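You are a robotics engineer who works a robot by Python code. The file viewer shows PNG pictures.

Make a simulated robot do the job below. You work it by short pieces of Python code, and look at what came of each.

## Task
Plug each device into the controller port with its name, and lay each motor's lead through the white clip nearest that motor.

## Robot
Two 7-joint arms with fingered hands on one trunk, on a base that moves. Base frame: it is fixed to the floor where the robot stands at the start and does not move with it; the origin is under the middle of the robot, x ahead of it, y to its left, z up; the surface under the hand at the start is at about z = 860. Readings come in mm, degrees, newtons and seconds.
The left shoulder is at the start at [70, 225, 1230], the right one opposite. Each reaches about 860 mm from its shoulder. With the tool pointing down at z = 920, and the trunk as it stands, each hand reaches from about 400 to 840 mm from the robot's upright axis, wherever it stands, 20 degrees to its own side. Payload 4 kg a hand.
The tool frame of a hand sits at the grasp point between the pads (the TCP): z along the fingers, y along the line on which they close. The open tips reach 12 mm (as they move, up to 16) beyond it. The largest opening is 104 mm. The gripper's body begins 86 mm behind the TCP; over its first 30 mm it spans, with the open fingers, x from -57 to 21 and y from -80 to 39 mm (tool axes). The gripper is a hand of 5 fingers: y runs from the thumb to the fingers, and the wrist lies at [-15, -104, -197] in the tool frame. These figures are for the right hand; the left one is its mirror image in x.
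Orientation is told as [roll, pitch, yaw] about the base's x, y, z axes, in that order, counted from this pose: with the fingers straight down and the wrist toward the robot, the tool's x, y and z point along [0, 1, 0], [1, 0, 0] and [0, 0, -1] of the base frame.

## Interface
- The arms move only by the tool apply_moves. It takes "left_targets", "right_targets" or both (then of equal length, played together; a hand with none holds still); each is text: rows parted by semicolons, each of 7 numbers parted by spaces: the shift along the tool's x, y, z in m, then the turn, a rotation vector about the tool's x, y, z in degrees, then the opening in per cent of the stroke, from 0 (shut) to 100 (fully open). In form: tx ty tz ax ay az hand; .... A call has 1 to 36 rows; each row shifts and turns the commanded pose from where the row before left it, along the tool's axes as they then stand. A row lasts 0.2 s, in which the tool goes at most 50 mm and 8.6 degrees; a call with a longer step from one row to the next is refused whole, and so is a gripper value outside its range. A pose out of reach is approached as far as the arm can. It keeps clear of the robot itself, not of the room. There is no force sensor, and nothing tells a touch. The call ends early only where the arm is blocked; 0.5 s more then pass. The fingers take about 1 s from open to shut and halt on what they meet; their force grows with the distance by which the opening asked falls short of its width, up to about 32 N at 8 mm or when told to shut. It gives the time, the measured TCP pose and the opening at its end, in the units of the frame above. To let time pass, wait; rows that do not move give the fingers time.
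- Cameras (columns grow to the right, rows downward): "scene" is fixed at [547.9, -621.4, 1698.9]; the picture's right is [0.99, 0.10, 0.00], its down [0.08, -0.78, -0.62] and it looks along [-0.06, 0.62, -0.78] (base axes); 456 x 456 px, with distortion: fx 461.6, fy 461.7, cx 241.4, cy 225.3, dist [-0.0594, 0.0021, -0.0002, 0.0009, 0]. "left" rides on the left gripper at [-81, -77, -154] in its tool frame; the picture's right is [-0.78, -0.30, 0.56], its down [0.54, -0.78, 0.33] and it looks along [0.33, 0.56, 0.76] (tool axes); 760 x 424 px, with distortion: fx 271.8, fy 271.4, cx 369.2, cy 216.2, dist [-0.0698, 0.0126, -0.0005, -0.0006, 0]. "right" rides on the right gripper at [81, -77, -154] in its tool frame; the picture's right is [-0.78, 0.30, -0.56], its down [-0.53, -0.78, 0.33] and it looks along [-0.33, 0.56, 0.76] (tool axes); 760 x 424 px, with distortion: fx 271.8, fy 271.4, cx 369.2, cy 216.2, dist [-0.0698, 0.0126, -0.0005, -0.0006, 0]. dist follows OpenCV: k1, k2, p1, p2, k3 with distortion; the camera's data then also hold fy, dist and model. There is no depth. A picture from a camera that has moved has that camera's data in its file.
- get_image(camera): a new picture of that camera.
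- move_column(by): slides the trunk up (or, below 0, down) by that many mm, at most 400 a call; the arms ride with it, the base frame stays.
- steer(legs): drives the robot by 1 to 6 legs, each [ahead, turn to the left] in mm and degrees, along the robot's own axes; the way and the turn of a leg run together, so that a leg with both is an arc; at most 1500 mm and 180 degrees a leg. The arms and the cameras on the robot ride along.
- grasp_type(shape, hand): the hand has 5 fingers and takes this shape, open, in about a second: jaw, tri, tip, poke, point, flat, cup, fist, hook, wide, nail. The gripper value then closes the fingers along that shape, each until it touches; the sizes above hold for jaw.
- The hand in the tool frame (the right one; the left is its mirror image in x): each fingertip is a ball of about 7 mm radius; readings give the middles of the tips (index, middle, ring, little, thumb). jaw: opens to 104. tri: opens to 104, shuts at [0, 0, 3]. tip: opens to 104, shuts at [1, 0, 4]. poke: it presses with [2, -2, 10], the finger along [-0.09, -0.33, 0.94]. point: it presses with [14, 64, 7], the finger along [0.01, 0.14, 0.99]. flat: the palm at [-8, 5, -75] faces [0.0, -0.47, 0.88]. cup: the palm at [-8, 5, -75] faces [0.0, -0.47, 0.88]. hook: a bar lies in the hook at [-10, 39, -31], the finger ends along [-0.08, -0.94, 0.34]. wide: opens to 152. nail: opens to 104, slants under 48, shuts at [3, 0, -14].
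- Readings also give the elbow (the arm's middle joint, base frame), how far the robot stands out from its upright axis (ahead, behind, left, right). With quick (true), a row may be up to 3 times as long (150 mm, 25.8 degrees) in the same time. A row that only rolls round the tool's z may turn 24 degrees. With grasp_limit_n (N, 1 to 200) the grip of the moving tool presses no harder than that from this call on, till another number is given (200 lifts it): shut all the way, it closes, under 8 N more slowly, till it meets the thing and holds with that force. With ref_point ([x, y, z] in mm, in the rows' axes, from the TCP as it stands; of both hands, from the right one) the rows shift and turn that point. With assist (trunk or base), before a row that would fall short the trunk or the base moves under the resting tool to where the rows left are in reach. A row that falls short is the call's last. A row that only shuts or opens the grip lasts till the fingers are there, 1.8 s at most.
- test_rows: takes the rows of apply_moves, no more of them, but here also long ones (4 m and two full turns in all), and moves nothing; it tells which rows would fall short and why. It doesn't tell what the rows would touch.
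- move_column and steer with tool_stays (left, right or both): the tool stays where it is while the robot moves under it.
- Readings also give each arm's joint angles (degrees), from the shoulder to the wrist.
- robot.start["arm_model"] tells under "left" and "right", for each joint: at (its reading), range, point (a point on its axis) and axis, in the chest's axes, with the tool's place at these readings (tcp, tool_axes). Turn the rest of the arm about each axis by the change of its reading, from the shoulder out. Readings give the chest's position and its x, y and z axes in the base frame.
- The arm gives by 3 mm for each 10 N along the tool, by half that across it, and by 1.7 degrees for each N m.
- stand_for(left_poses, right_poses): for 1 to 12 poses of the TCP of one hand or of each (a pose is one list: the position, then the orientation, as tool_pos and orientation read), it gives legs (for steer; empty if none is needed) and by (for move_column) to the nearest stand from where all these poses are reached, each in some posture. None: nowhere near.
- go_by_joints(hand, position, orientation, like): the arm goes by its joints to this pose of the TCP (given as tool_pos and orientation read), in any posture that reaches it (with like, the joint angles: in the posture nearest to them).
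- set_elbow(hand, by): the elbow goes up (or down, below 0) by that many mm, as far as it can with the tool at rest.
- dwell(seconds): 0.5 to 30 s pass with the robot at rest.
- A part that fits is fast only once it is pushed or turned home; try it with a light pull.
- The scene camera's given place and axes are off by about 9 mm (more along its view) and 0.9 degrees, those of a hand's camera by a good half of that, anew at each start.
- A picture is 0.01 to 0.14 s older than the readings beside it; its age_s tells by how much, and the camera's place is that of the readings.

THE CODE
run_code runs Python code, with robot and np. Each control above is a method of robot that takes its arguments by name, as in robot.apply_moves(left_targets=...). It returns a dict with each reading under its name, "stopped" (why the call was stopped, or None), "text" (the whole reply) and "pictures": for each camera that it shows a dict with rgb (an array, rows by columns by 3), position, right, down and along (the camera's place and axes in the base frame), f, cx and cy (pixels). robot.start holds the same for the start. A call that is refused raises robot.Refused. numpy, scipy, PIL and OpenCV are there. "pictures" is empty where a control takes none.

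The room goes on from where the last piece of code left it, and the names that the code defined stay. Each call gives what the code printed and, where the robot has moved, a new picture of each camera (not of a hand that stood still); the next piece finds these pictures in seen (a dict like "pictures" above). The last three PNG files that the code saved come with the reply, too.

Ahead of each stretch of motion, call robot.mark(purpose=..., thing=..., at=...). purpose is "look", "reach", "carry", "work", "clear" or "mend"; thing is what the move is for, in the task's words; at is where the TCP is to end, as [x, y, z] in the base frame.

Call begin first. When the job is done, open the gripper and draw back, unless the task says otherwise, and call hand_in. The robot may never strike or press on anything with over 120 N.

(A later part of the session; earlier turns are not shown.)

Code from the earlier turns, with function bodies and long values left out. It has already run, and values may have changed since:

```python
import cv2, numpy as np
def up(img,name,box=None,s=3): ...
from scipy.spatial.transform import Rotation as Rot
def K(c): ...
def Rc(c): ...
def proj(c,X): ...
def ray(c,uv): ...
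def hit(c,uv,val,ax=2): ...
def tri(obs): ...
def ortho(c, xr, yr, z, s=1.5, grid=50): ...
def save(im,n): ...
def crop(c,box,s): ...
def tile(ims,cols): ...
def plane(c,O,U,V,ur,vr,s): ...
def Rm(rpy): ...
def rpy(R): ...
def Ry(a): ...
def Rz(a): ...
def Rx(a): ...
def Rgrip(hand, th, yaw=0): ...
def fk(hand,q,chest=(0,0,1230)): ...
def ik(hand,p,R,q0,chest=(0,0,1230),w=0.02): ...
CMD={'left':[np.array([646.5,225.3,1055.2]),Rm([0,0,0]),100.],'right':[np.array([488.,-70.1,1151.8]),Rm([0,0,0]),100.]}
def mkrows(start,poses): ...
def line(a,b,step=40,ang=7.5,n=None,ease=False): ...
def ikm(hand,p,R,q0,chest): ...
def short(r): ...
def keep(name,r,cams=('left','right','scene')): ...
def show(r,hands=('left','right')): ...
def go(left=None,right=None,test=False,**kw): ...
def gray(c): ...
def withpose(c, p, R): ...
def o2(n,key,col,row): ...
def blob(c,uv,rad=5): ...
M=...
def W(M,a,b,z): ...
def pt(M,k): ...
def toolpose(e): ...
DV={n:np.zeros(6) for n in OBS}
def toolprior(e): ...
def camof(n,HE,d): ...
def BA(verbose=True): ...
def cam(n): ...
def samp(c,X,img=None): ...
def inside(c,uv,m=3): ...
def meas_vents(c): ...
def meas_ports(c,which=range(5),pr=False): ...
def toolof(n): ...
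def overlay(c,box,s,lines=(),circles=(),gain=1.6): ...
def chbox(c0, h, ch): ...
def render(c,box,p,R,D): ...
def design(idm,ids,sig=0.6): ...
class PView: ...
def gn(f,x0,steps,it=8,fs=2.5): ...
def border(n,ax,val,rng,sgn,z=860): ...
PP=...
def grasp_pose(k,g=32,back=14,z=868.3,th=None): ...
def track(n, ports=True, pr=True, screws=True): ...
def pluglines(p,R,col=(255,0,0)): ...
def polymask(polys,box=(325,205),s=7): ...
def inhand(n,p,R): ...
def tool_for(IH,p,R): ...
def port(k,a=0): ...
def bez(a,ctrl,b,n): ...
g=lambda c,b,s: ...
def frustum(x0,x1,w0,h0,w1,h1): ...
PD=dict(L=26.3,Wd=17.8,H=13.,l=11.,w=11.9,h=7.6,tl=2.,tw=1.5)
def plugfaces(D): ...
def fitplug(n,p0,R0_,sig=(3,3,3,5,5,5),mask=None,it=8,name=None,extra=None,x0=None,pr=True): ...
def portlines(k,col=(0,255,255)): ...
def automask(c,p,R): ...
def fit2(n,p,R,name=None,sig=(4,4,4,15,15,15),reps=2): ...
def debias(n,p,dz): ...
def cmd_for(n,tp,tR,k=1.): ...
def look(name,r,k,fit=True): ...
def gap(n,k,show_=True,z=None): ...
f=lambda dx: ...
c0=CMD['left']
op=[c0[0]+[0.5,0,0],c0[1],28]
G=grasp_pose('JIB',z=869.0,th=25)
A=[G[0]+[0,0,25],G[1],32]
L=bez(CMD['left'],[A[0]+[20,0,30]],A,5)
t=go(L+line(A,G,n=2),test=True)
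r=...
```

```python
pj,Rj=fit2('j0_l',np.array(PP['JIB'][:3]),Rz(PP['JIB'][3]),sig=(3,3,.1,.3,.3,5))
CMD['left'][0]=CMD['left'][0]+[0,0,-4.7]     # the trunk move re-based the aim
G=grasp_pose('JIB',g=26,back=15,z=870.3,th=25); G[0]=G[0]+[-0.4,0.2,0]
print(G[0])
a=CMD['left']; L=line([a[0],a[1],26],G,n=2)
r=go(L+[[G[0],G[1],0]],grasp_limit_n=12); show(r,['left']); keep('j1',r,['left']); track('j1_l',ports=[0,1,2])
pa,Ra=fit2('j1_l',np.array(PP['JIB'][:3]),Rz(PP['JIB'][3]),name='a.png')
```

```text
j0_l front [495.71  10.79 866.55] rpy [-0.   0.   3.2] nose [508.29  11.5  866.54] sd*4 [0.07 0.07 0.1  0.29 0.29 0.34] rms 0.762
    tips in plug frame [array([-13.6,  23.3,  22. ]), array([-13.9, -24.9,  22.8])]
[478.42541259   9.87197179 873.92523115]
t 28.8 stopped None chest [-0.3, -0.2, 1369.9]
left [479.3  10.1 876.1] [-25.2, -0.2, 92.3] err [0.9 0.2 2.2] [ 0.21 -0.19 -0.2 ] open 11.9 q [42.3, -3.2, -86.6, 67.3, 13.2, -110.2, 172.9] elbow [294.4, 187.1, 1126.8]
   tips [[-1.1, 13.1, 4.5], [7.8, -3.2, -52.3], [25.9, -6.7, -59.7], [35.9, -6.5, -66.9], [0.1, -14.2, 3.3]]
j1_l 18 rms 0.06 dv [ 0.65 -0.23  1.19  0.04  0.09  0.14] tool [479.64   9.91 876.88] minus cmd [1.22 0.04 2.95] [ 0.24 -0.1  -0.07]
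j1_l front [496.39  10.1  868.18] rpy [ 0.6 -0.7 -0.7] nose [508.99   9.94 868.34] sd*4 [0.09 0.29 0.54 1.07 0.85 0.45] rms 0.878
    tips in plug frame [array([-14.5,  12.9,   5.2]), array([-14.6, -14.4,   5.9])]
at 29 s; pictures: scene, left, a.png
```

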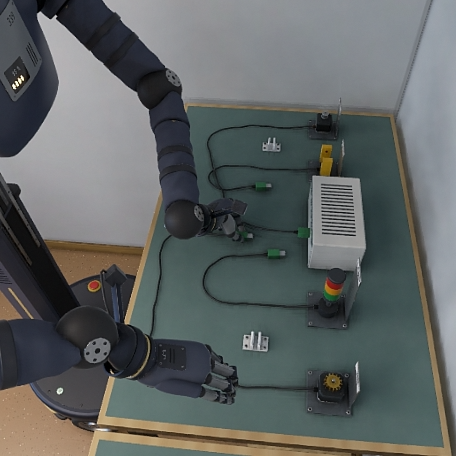

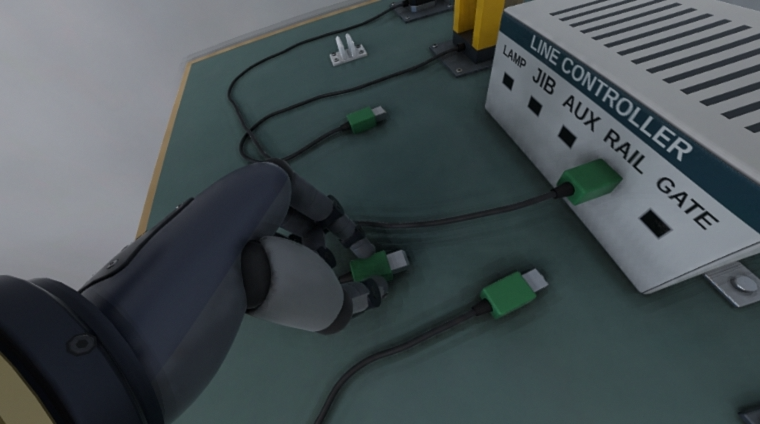

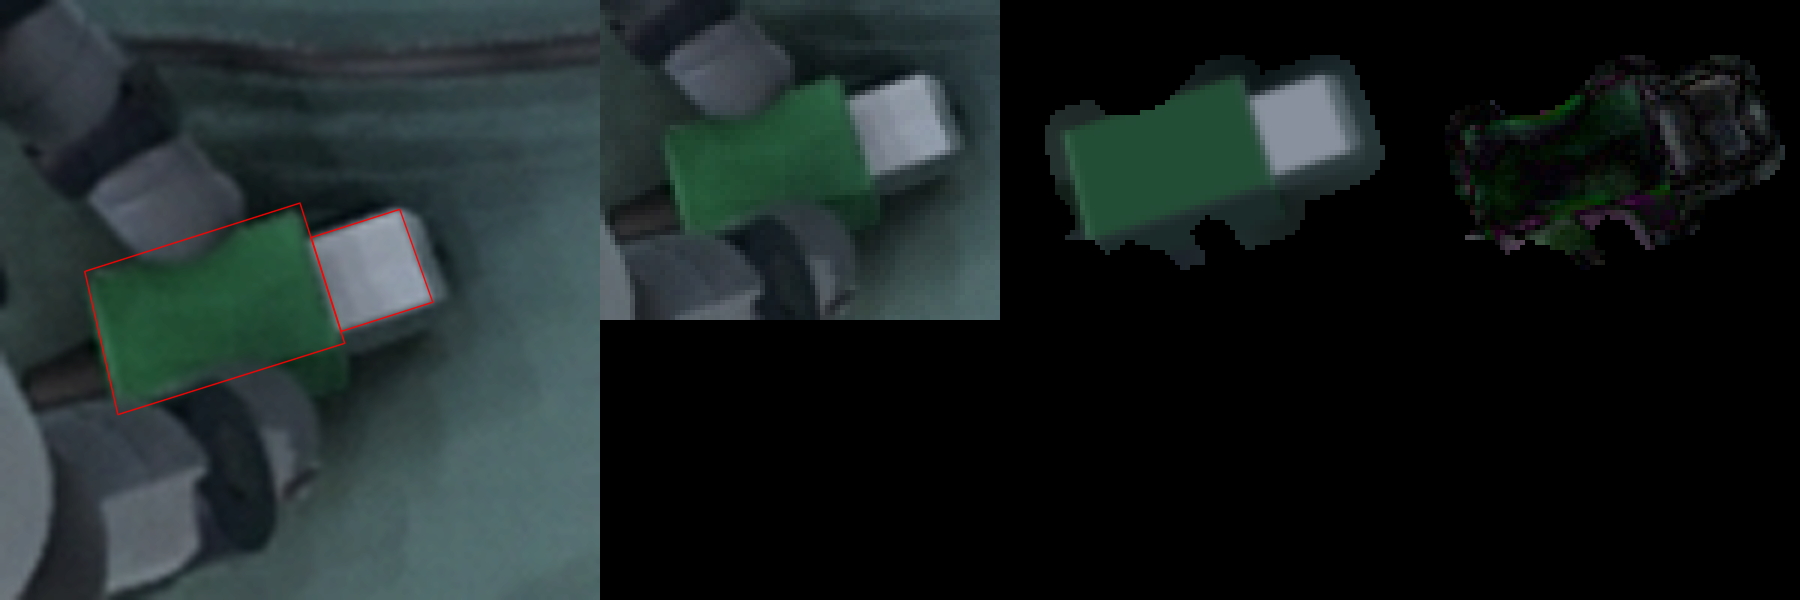

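```python
CMD['left'][0]=CMD['left'][0]+[0,0,4.0]
robot.mark(purpose='mend',thing="right motor's plug (JIB)",at=[479.,10.,873.5])
c0=CMD['left']; p=c0[0]+[-0.5,0.3,-3.4]
r=go([[c0[0],c0[1],24],[p,c0[1],24],[p,c0[1],0]],grasp_limit_n=12); show(r,['left']); keep('j2',r,['left']); track('j2_l',ports=[0,1,2])
pa,Ra=fit2('j2_l',pa,Ra,name='a.png')
```

```text
t 31.3 stopped None chest [-0.3, -0.4, 1369.9]
left [479.    9.6 874.7] [-25.2, -0.2, 92.3] err [ 1.1 -0.6  0.2] [ 0.21 -0.19 -0.2 ] open 17.0 q [42.1, -3.4, -86.7, 66.8, 13.0, -109.8, 173.0] elbow [291.7, 187.5, 1126.4]
   tips [[-0.6, 14.1, 3.4], [8.5, -3.1, -50.6], [25.9, -6.7, -59.7], [34.7, -8.1, -66.1], [0.5, -13.3, 2.5]]
j2_l 16 rms 0.08 dv [ 0.13 -0.41 -0.46  0.02  0.1   0.09] tool [478.92   9.59 874.03] minus cmd [ 1.   -0.58 -0.49] [ 0.23 -0.09 -0.11]
j2_l front [496.51  10.03 869.57] rpy [-0.2 -2.2 -0.7] nose [509.1    9.87 870.06] sd*4 [0.07 0.2  0.44 0.7  0.94 0.46] rms 0.895
    tips in plug frame [array([-16.3,  13.5,   2.4]), array([-16.2, -13.9,   2.5])]
at 31 s; pictures: scene, left, a.png
```

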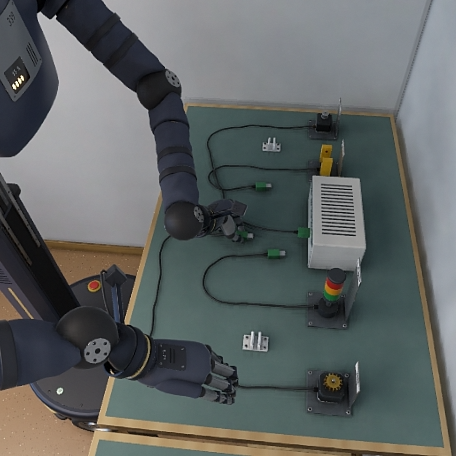

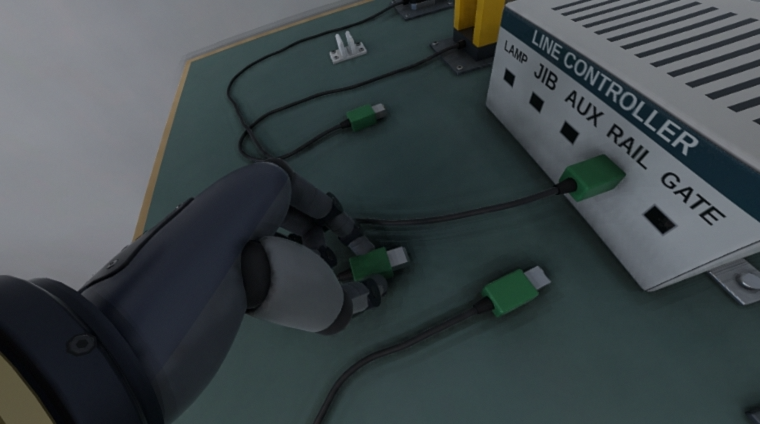

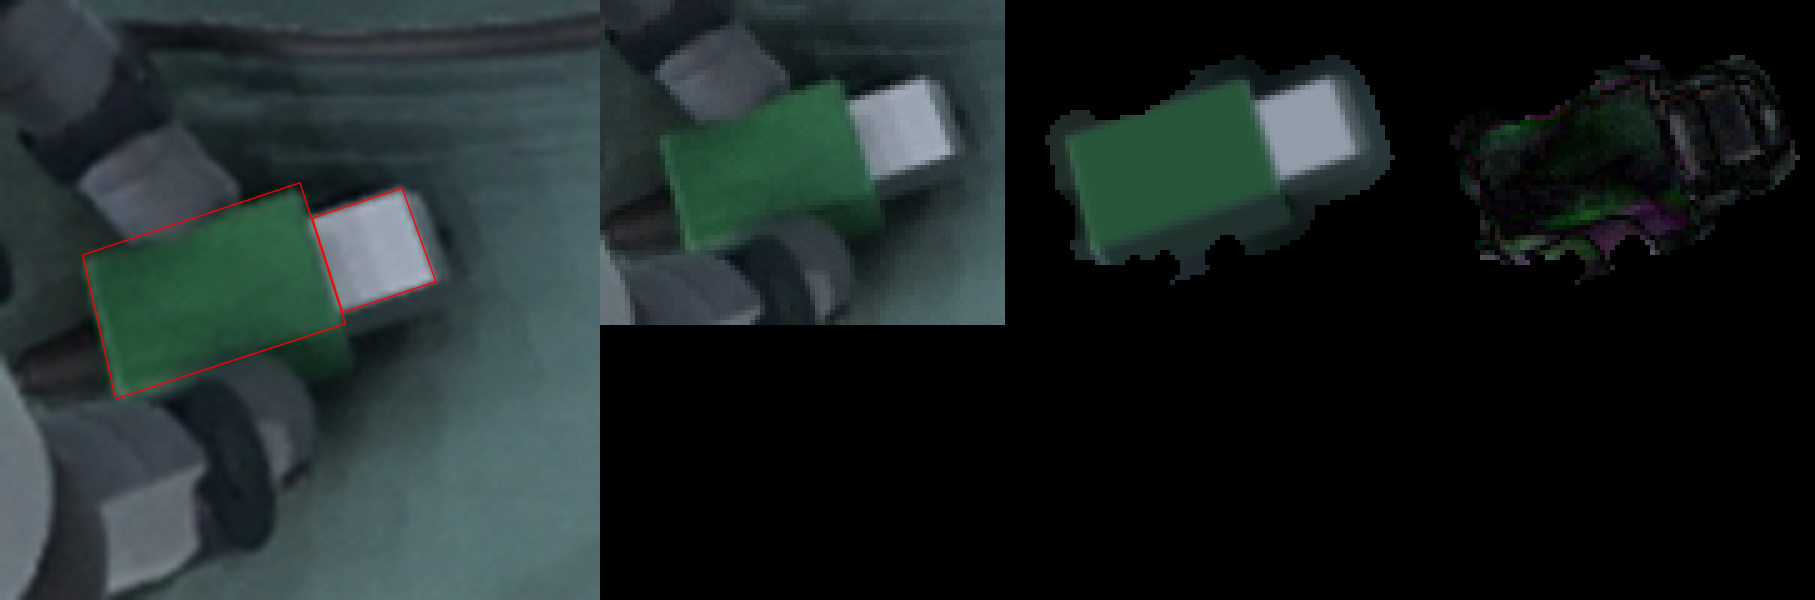

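```python
pa2=debias('j2_l',pa,-2.3); Ra2=Rz(-0.7)@Ry(-0.7)
IH=inhand('j2_l',pa2,Ra2); print(IH[0].round(2))
tp,tR=tool_for(IH,port('JIB',-19),Rz(M['yaw']+1.5)); tp=tp+[0,0,0.8]
T=[tp,tR,0]; a=CMD['left']
L=bez(a,[a[0]+[5,0,60],tp+[-50,0,8]],T,9)
t=go(L+[[tp+[26,0,0],tR,0]],test=True); print(tp,rpy(tR),short(t))
if 'every row' in t['text']:
    robot.mark(purpose='carry',thing="right motor's plug (JIB)",at=[float(v) for v in tp+[19,0,0]])
    r=go(L); pc,Rc_=look('j3',r,'JIB')
```

```text
[-13.14   0.69  13.62]
[597.26224931  73.57855014 912.3821441 ] [-24.40298691  -0.26330177  94.69370776] every row is in reach
t 33.6 stopped None chest [0.3, -0.8, 1370.3]
left [597.8  71.4 909.6] [-24.5, -0.2, 94.5] err [ 0.5 -2.2 -2.8] [-0.06 -0.1  -0.19] open 0.0 q [51.9, -1.0, -79.7, 53.9, 16.3, -100.2, 160.2] elbow [329.5, 196.7, 1167.6]
   tips [[-2.3, 5.7, 4.3], [9.2, -2.9, -51.5], [24.7, -6.8, -58.7], [35.3, -7.4, -65.3], [-0.1, -2.7, 3.1]]
j3_l 27 rms 0.04 dv [-0.12 -0.14 -0.91 -0.05  0.03  0.03] tool [597.53  72.15 910.2 ] minus cmd [ 0.27 -1.43 -2.18] [-0.1  -0.07 -0.16]
predicted [615.02  74.24 903.24] [-0.1 -0.1  1.4] port [633.74  75.77 904.61]
j3_l front [615.43  74.57 903.57] rpy [4.7 0.9 1.8] nose [628.02  74.96 903.38] sd*4 [0.32 1.08 2.22 7.76 4.58 2.17] rms 0.495
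    tips in plug frame [array([-14.4,   4.3,   3.1]), array([-16.5,  -4.2,   3.9])]
at 34 s; pictures: scene, left, a.png
```

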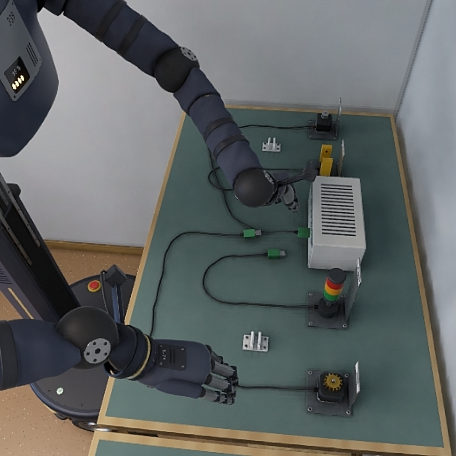

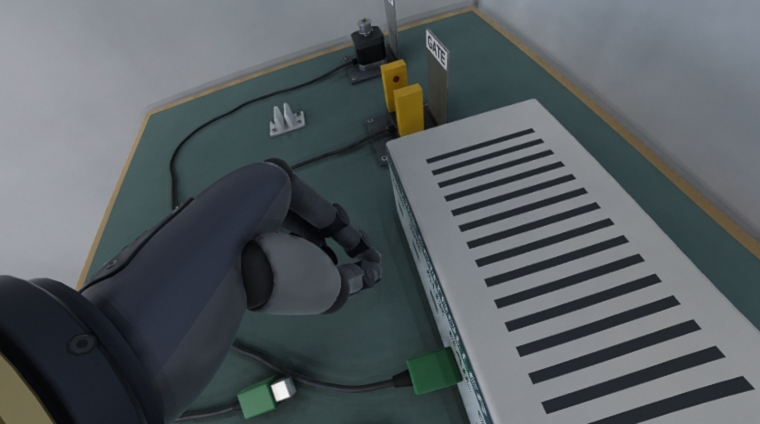

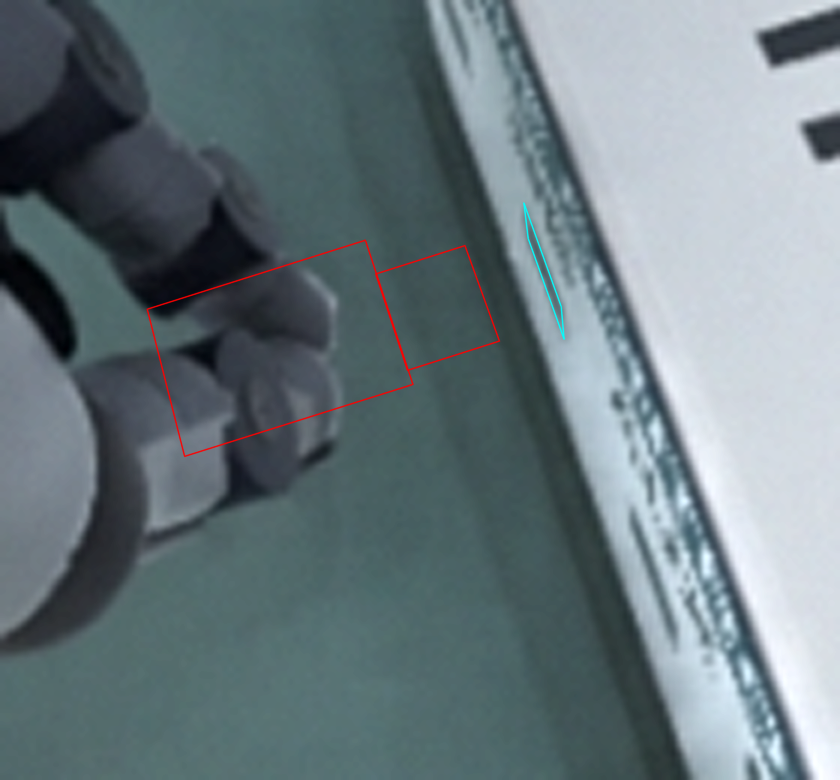

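```python
keep('j3',r,['scene']); DV['j3_s']=DV['m2_s']
a=ortho(cam('j3_l'),(450,560),(-30,70),870,7,grid=10); b=ortho(cam('j3_s'),(450,560),(-30,70),870,7,grid=10)
save(np.clip(tile([a,b],2)*1.7,0,255).astype(np.uint8),'a.png')
c=cam('j3_l'); print(c['position'])
save(g(c,(215,345,325,424),10),'b.png')
save(ortho(cam('j3_s'),(270,700),(-380,480),862,1.8),'c.png')
```

```text
[ 616.54003729   -1.66976657 1075.95295755]
at 34 s; pictures: a.png, b.png, c.png
```

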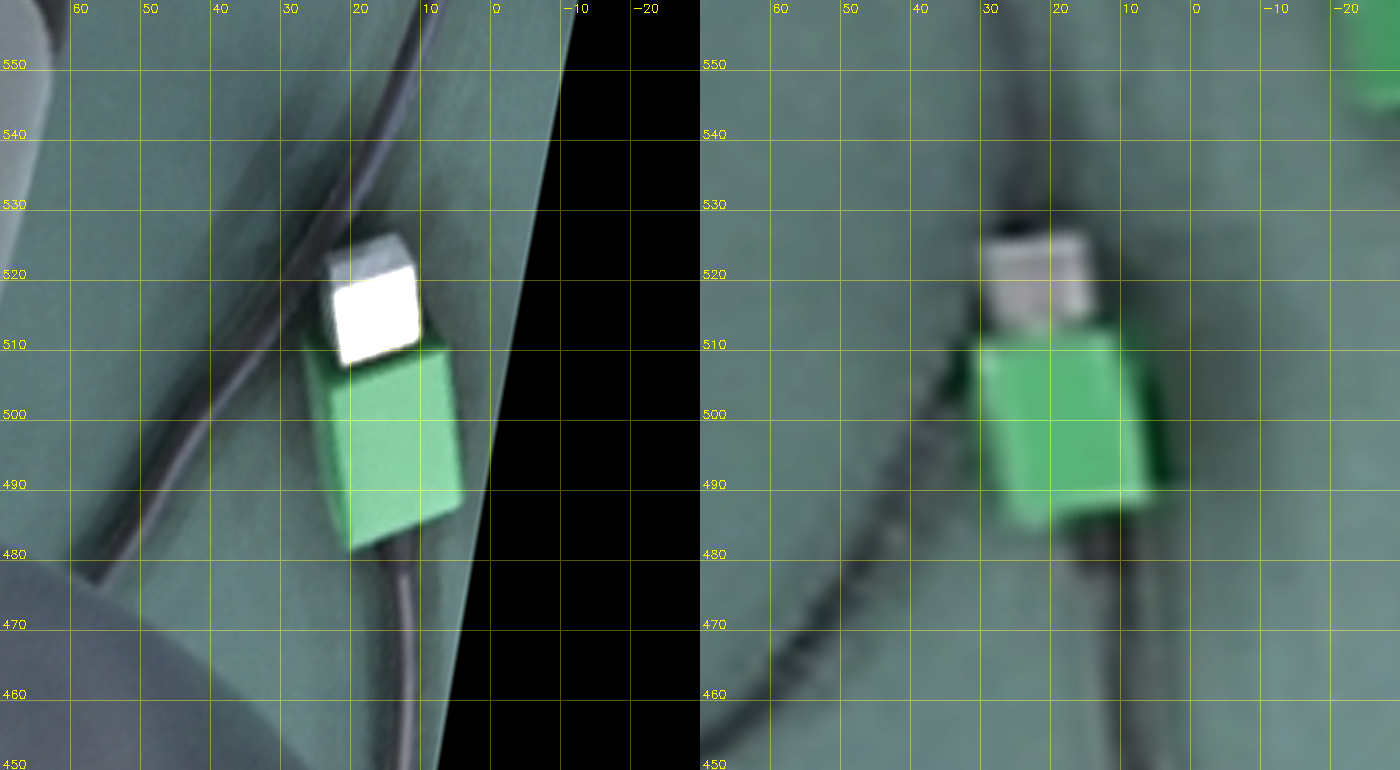

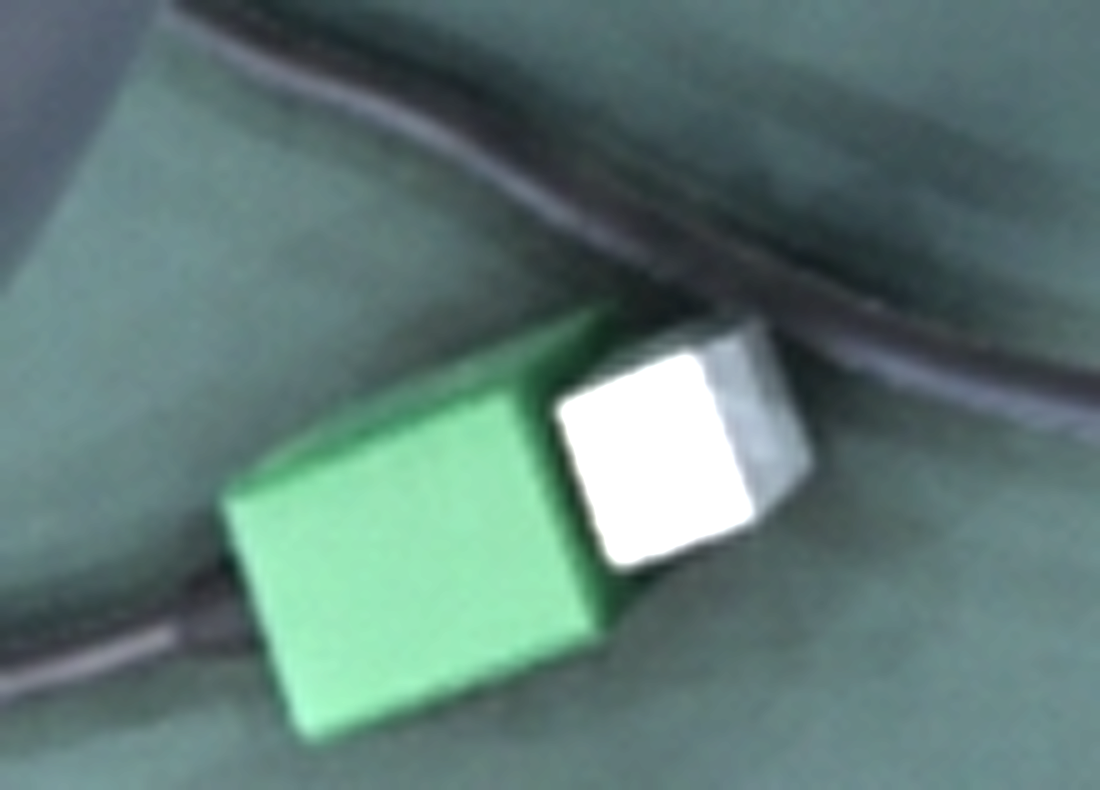

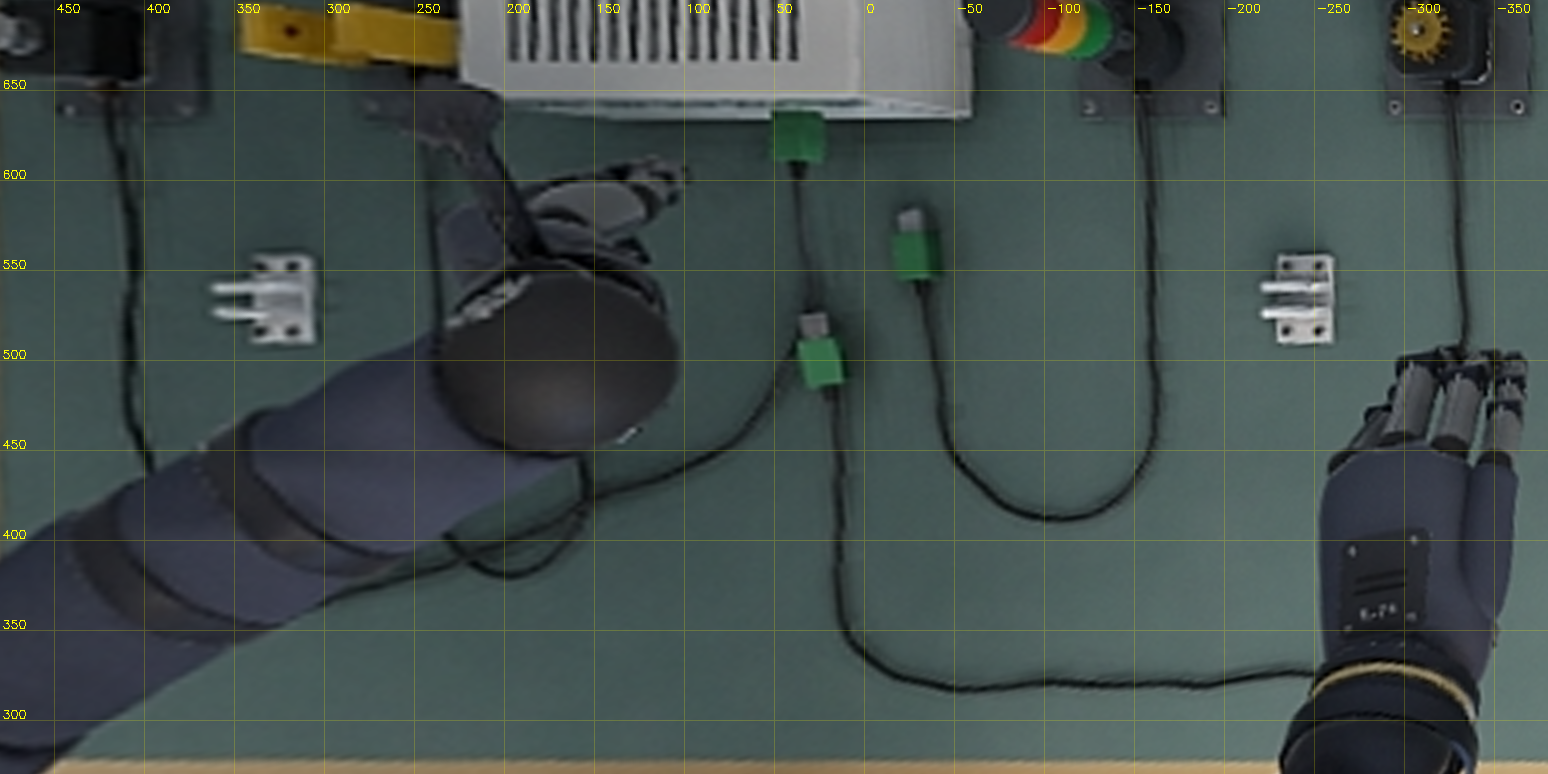

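```python
r3=dict(r); r3['pictures']={}; keep('j4',r3,['left','scene']); DV['j4_s']=DV['m2_s']; DV['j4_l']=DV['j3_l']
def fitmulti(ns,p0,R0_,x0=None,name=None,sig=(5,5,5,30,20,20)):
    x=np.zeros(6) if x0 is None else np.array(x0,float)
    pose=lambda x:(p0+x[:3],Rot.from_rotvec(x[3:],degrees=True).as_matrix()@R0_)
    for rep in range(3):
        vs=[PView(cam(n),*pose(x),PD,pad=4) for n in ns]
        def f(x):
            p,R=pose(x); return np.concatenate([v.res(p,R,PD) for v in vs]+[4*x/np.array(sig)])
        x,sd,rms=gn(f,x,[.25,.25,.25,1,1,1],it=6)
    p,R=pose(x); print(ns,p.round(2),Rot.from_matrix(R).as_euler('xyz',degrees=True).round(1),round(rms,2))
    if name: save(tile([v.pic(p,R,PD,5) for v in vs],1),name)
    return p,R
p3,R3=fitmulti(['j3_l','j3_s'],np.array([512,17,869.]),Rz(9)@Rx(20))
p4,R4=fitmulti(['j4_l','j4_s'],p3,R3,name='a.png')
save(tile([g(cam('j3_l'),(215,345,325,424),6),g(cam('j4_l'),(215,345,325,424),6)],2),'b.png')
```

```text
['j3_l', 'j3_s'] [510.32  16.82 867.98] [24.9 -5.5  4.7] 1.23
['j4_l', 'j4_s'] [510.34  16.83 868.01] [25.2 -5.3  4.5] 1.17
at 34 s; pictures: a.png, b.png
```

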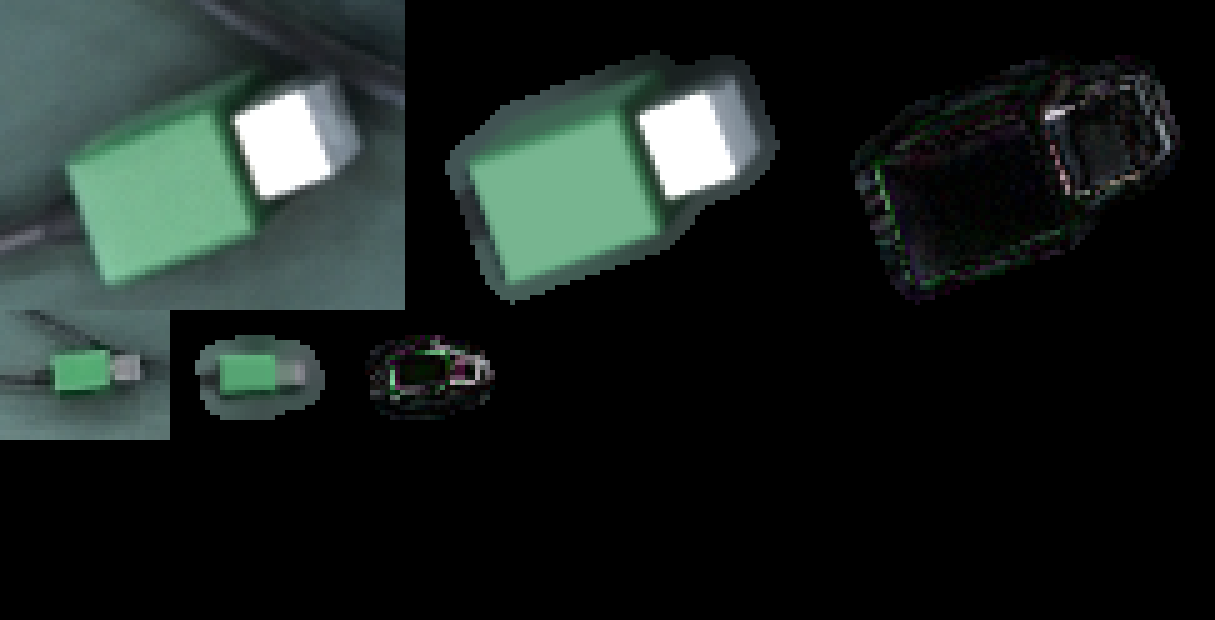

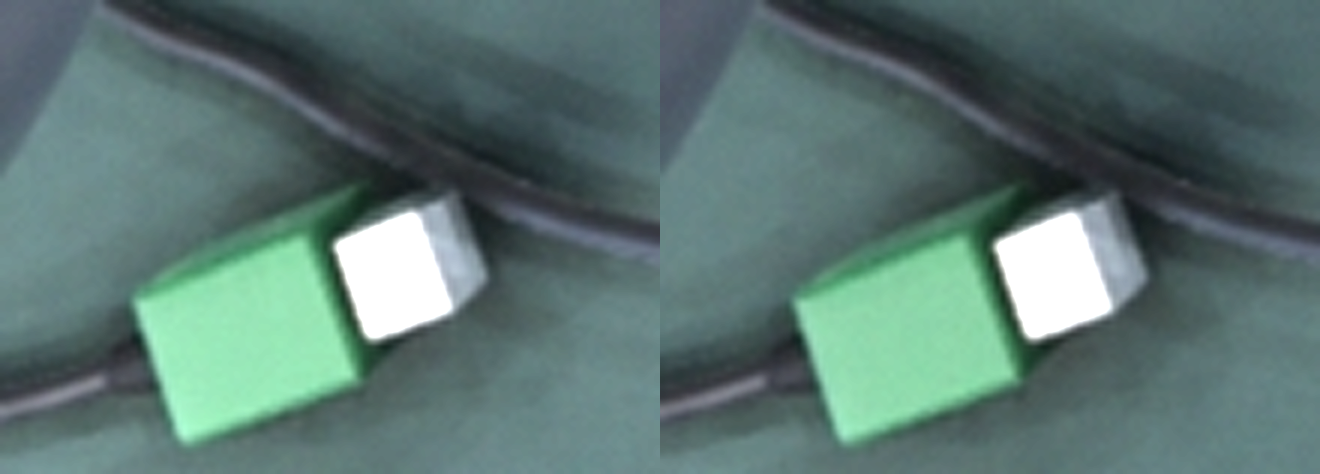

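```python
PP['JIB']=[510.3,9.0,866.5,4.]
G=grasp_pose('JIB',g=38,back=14.5,z=868.0,th=24); A=[G[0]+[0,0,22],G[1],38]
a=CMD['left']; L=bez(a,[a[0]+[-45,-10,15],A[0]+[15,5,30]],A,6)
L=[[x[0],x[1],38] for x in L]
t=go(L+line(A,G,n=2),test=True); print(G[0],short(t))
if 'every row' in t['text']:
    robot.mark(purpose='mend',thing="right motor's plug (JIB), which slipped",at=[float(v) for v in G[0]])
    r=go(L); show(r,['left']); keep('j5',r,['left']); track('j5_l',ports=[0,1,2])
    p5,R5=fitmulti(['j4_l','j5_l'],p4,R4,name='a.png')
    tp_,tR_=toolof('j5_l')
    save(np.clip(ortho(cam('j5_l'),(450,560),(-45,70),866,7,grid=10)*1.7,0,255).astype(np.uint8),'b.png')
```

```text
[494.21233786   7.87504107 871.65418183] every row is in reach
t 35.2 stopped None chest [1.3, -1.0, 1369.6]
left [495.    7.1 892.3] [-24.3, -0.2, 94.0] err [ 0.8 -0.8 -1.4] [ 0.22 -0.29 -0.  ] open 41.0 q [43.6, -4.5, -83.1, 65.5, 13.1, -111.6, 170.3] elbow [297.4, 178.6, 1134.3]
   tips [[-0.5, 27.0, 3.7], [8.2, -4.0, -47.0], [25.0, -7.2, -55.7], [36.3, -8.4, -62.8], [0.3, -29.0, 1.6]]
j5_l 28 rms 0.04 dv [ 0.26 -0.95  0.03 -0.08  0.04  0.04] tool [494.75   6.67 893.25] minus cmd [ 0.54 -1.2  -0.41] [ 0.14 -0.24  0.04]
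['j4_l', 'j5_l'] [513.47  16.39 873.8 ] [25.7 -8.1  4.5] 1.18
at 35 s; pictures: scene, left, a.png, b.png
```

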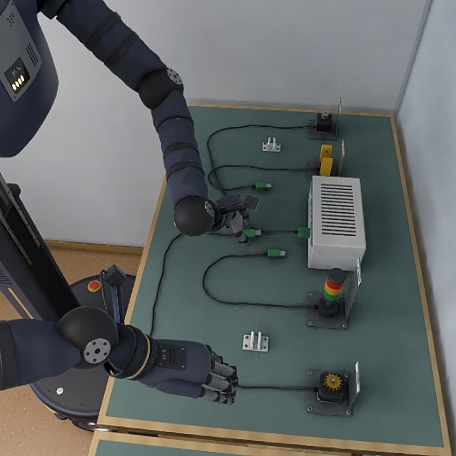

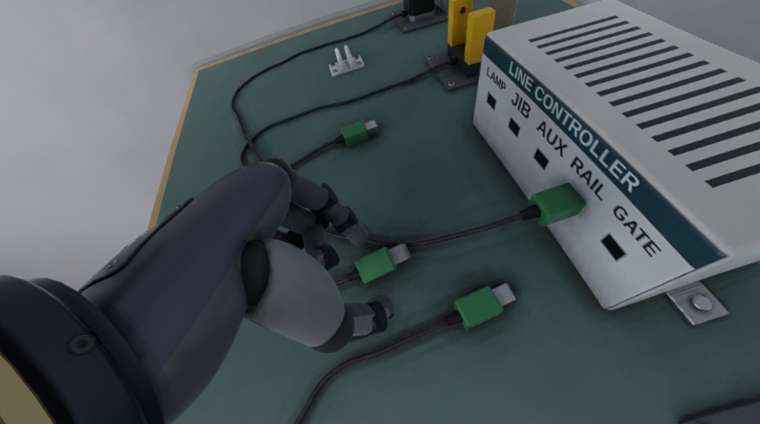

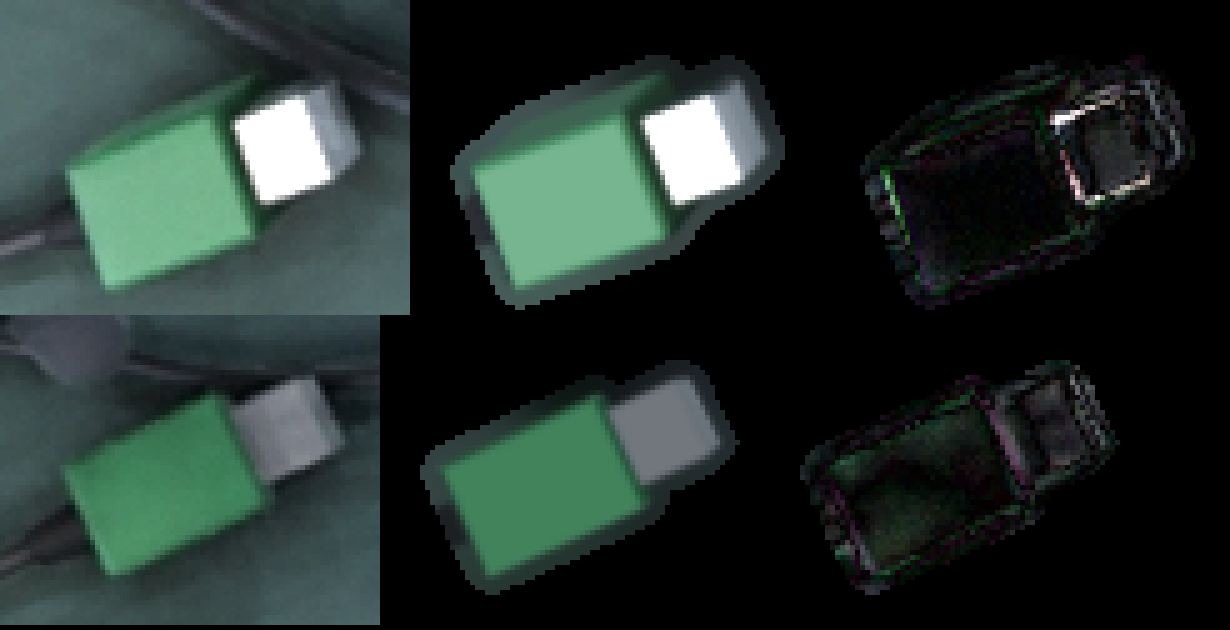

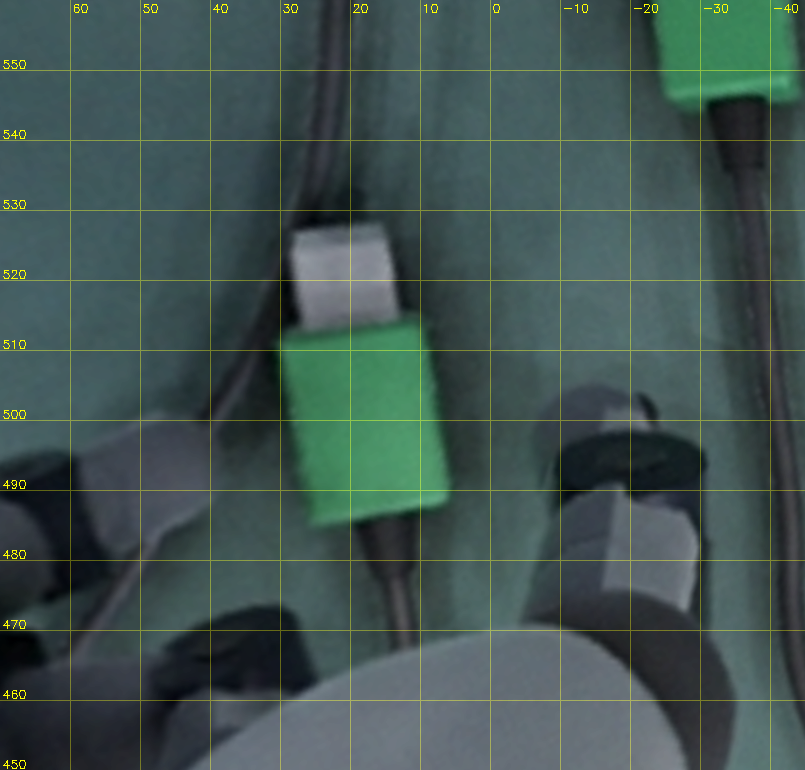

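```python
a=CMD['left']; p=G[0]+[1,0.6,2.3]
L=line(a,[p,G[1],38],n=2)+[[p+[0,-i*0.3,0],G[1],gq] for i,gq in enumerate((34,30,26,22))]
r=go(L); show(r,['left']); keep('j6',r,['left']); track('j6_l',ports=[0,1,2])
pa,Ra=fit2('j6_l',np.array([512,10,868.]),Rz(2)@Rx(8),name='a.png',reps=3)
```

```text
t 37.8 stopped None chest [1.4, -0.8, 1369.6]
left [495.9   5.6 872.9] [-24.1, 0.0, 94.0] err [ 0.7 -2.  -1.1] [ 0.01 -0.1   0.  ] open 22.3 q [42.5, -5.8, -83.4, 61.0, 12.2, -108.1, 170.3] elbow [292.3, 171.3, 1131.0]
   tips [[-0.1, 18.0, 4.3], [8.9, -3.7, -47.9], [25.0, -7.2, -55.7], [36.3, -8.4, -62.8], [0.2, -18.6, 3.2]]
j6_l 18 rms 0.04 dv [ 0.31 -0.25 -0.06  0.03 -0.03  0.04] tool [495.94   6.23 873.51] minus cmd [ 0.72 -1.35 -0.44] [ 0.04 -0.13  0.04]
j6_l front [515.87   7.23 867.16] rpy [-0.2 -0.4  3.4] nose [528.45   7.97 867.24] sd*4 [0.09 0.2  0.43 0.86 0.94 0.45] rms 0.708
    tips in plug frame [array([-18.3,  18.2,   2.7]), array([-18.6, -18.4,   3.4])]
at 38 s; pictures: scene, left, a.png
```

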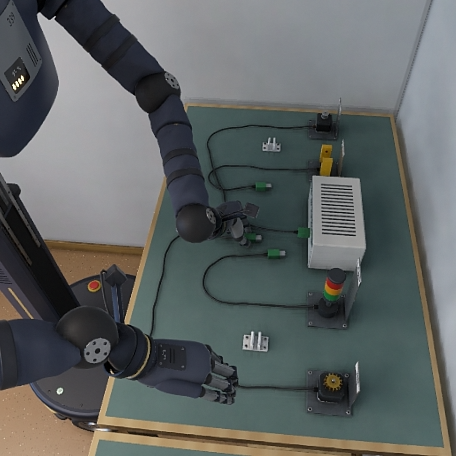

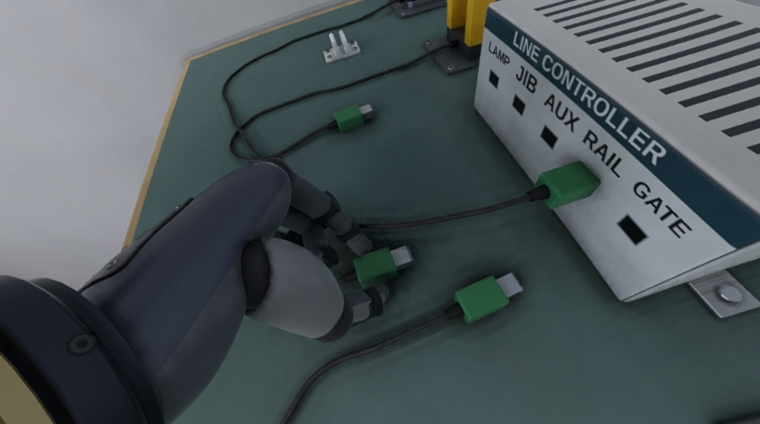

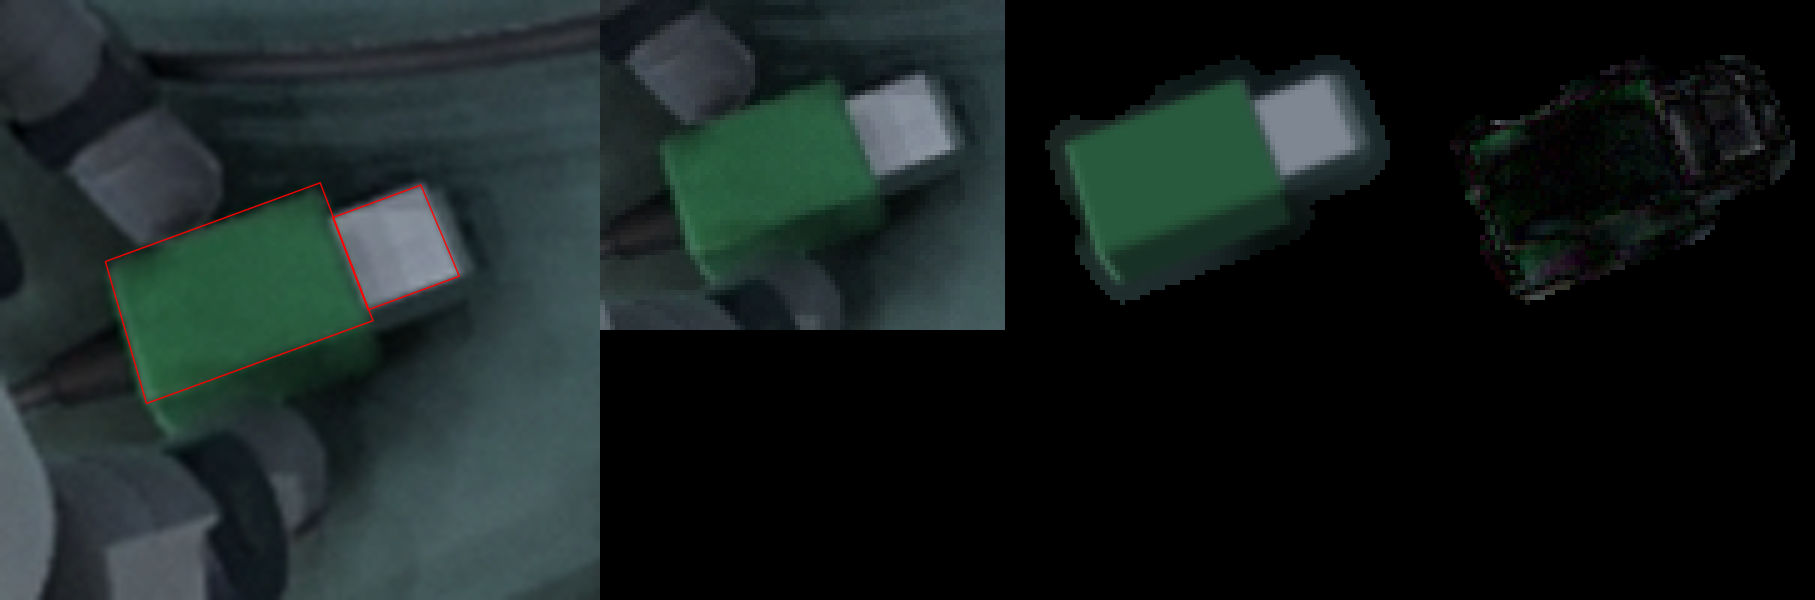

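```python
c0=CMD['left']; p=c0[0]+[3.6,0.8,-1.0]; p2=p+[0,0,-2.3]
r=go([[p,c0[1],22],[p2,c0[1],22],[p2,c0[1],0]],grasp_limit_n=18); show(r,['left']); keep('j7',r,['left']); track('j7_l',ports=[0,1,2])
pa,Ra=fit2('j7_l',pa,Ra,name='a.png')
```

```text
t 39.8 stopped None chest [-1.4, -1.0, 1369.2]
left [500.1   4.4 872.7] [-24.2, 0.4, 93.9] err [ 1.3 -4.   2. ] [-0.39 -0.23 -0.1 ] open 10.8 q [42.7, -6.3, -83.1, 59.9, 12.1, -107.1, 169.9] elbow [292.0, 170.2, 1132.5]
   tips [[-1.5, 11.4, 3.6], [9.4, -4.2, -52.8], [24.7, -6.4, -60.6], [34.7, -8.1, -65.7], [0.2, -16.3, 2.6]]
j7_l 18 rms 0.04 dv [ 0.46 -1.7   0.81  0.07 -0.01  0.06] tool [500.13   3.88 873.29] minus cmd [ 1.32 -4.49  2.64] [-0.32 -0.24 -0.04]
j7_l front [514.81   1.15 879.56] rpy [-57.2  22.6   7.8] nose [526.34   2.72 874.71] sd*4 [0.12 0.34 0.69 1.41 0.79 0.66] rms 0.954
    tips in plug frame [array([-6.3, 19. ,  6.6]), array([-10. ,   5. , -17.1])]
at 40 s; pictures: scene, left, a.png
```

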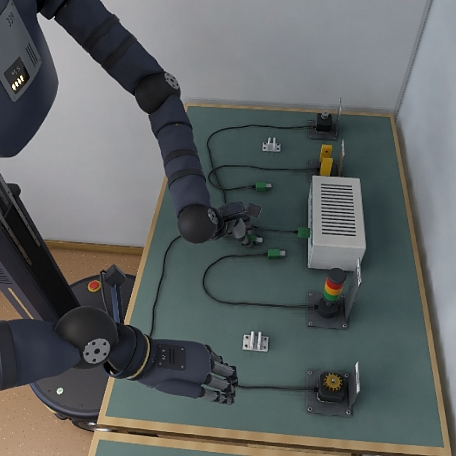

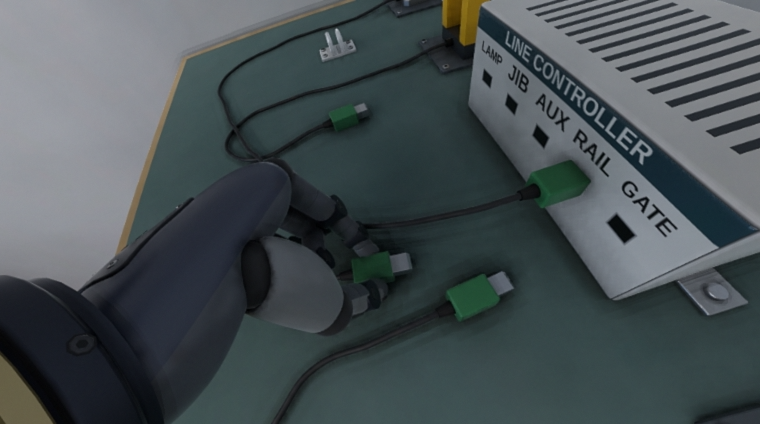

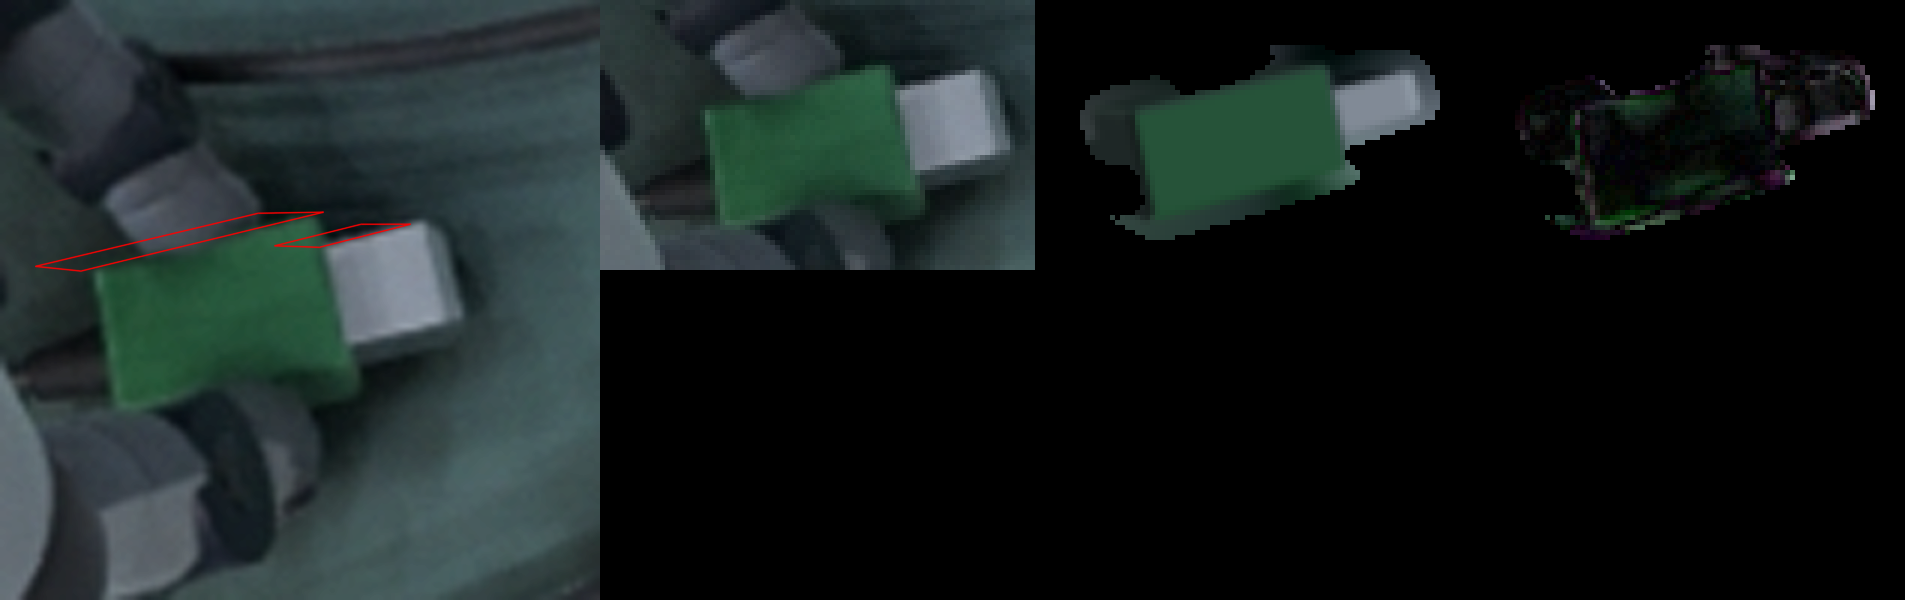

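```python
pa,Ra=fit2('j7_l',np.array([516.5,2,867.5]),Rz(-3),sig=(4,4,1,4,4,6))
IH=inhand('j7_l',debias('j7_l',pa,866.5-pa[2]),Ra); print(IH[0].round(2))
robot.mark(purpose='carry',thing="right motor's plug (JIB)",at=[617.,76.,911.])
c0=CMD['left']; L=[[c0[0]+[dx,0,dz],c0[1],0] for dx,dz in((0,5),(0,13),(1,23),(4,33))]
r=go(L); pc,Rc_=look('j8',r,'JIB')
```

```text
j7_l front [517.9    1.23 868.08] rpy [ 1.8 -0.9 -4.1] nose [5.3046e+02 3.2000e-01 8.6827e+02] sd*4 [0.08 0.19 0.42 1.08 1.18 0.5 ] rms 0.88
    tips in plug frame [array([-16.7,  13.1,   2.3]), array([-14.7, -14.6,   3.5])]
[-13.23  -3.19  13.42]
t 41.2 stopped None chest [0.0, -0.1, 1369.7]
left [505.3   7.4 903.4] [-24.2, 0.0, 94.0] err [ 2.5 -1.  -0.3] [ 0.01 -0.2   0.  ] open 9.5 q [45.3, -4.5, -82.9, 65.5, 14.4, -111.9, 169.6] elbow [304.8, 177.3, 1138.9]
   tips [[-2.1, 12.0, 3.4], [9.5, -3.2, -59.4], [25.6, -4.0, -65.6], [37.1, -5.0, -70.2], [0.6, -14.6, 3.0]]
j8_l 26 rms 0.04 dv [-0.13 -0.78  0.32 -0.    0.02  0.02] tool [503.73   6.83 903.71] minus cmd [ 0.92 -1.54  0.06] [ 0.01 -0.18  0.02]
predicted [521.48   4.88 896.89] [ 2.1 -0.8 -4.1] port [633.74  75.77 904.61]
j8_l front [520.83   4.21 899.85] rpy [-1.3 -1.7 -4.5] nose [533.39   3.23 900.24] sd*4 [0.07 0.21 0.43 1.14 1.04 0.48] rms 1.02
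    tips in plug frame [array([-15.7,  13.6,   2.4]), array([-14.4, -13.1,   1. ])]
at 41 s; pictures: scene, left, a.png
```

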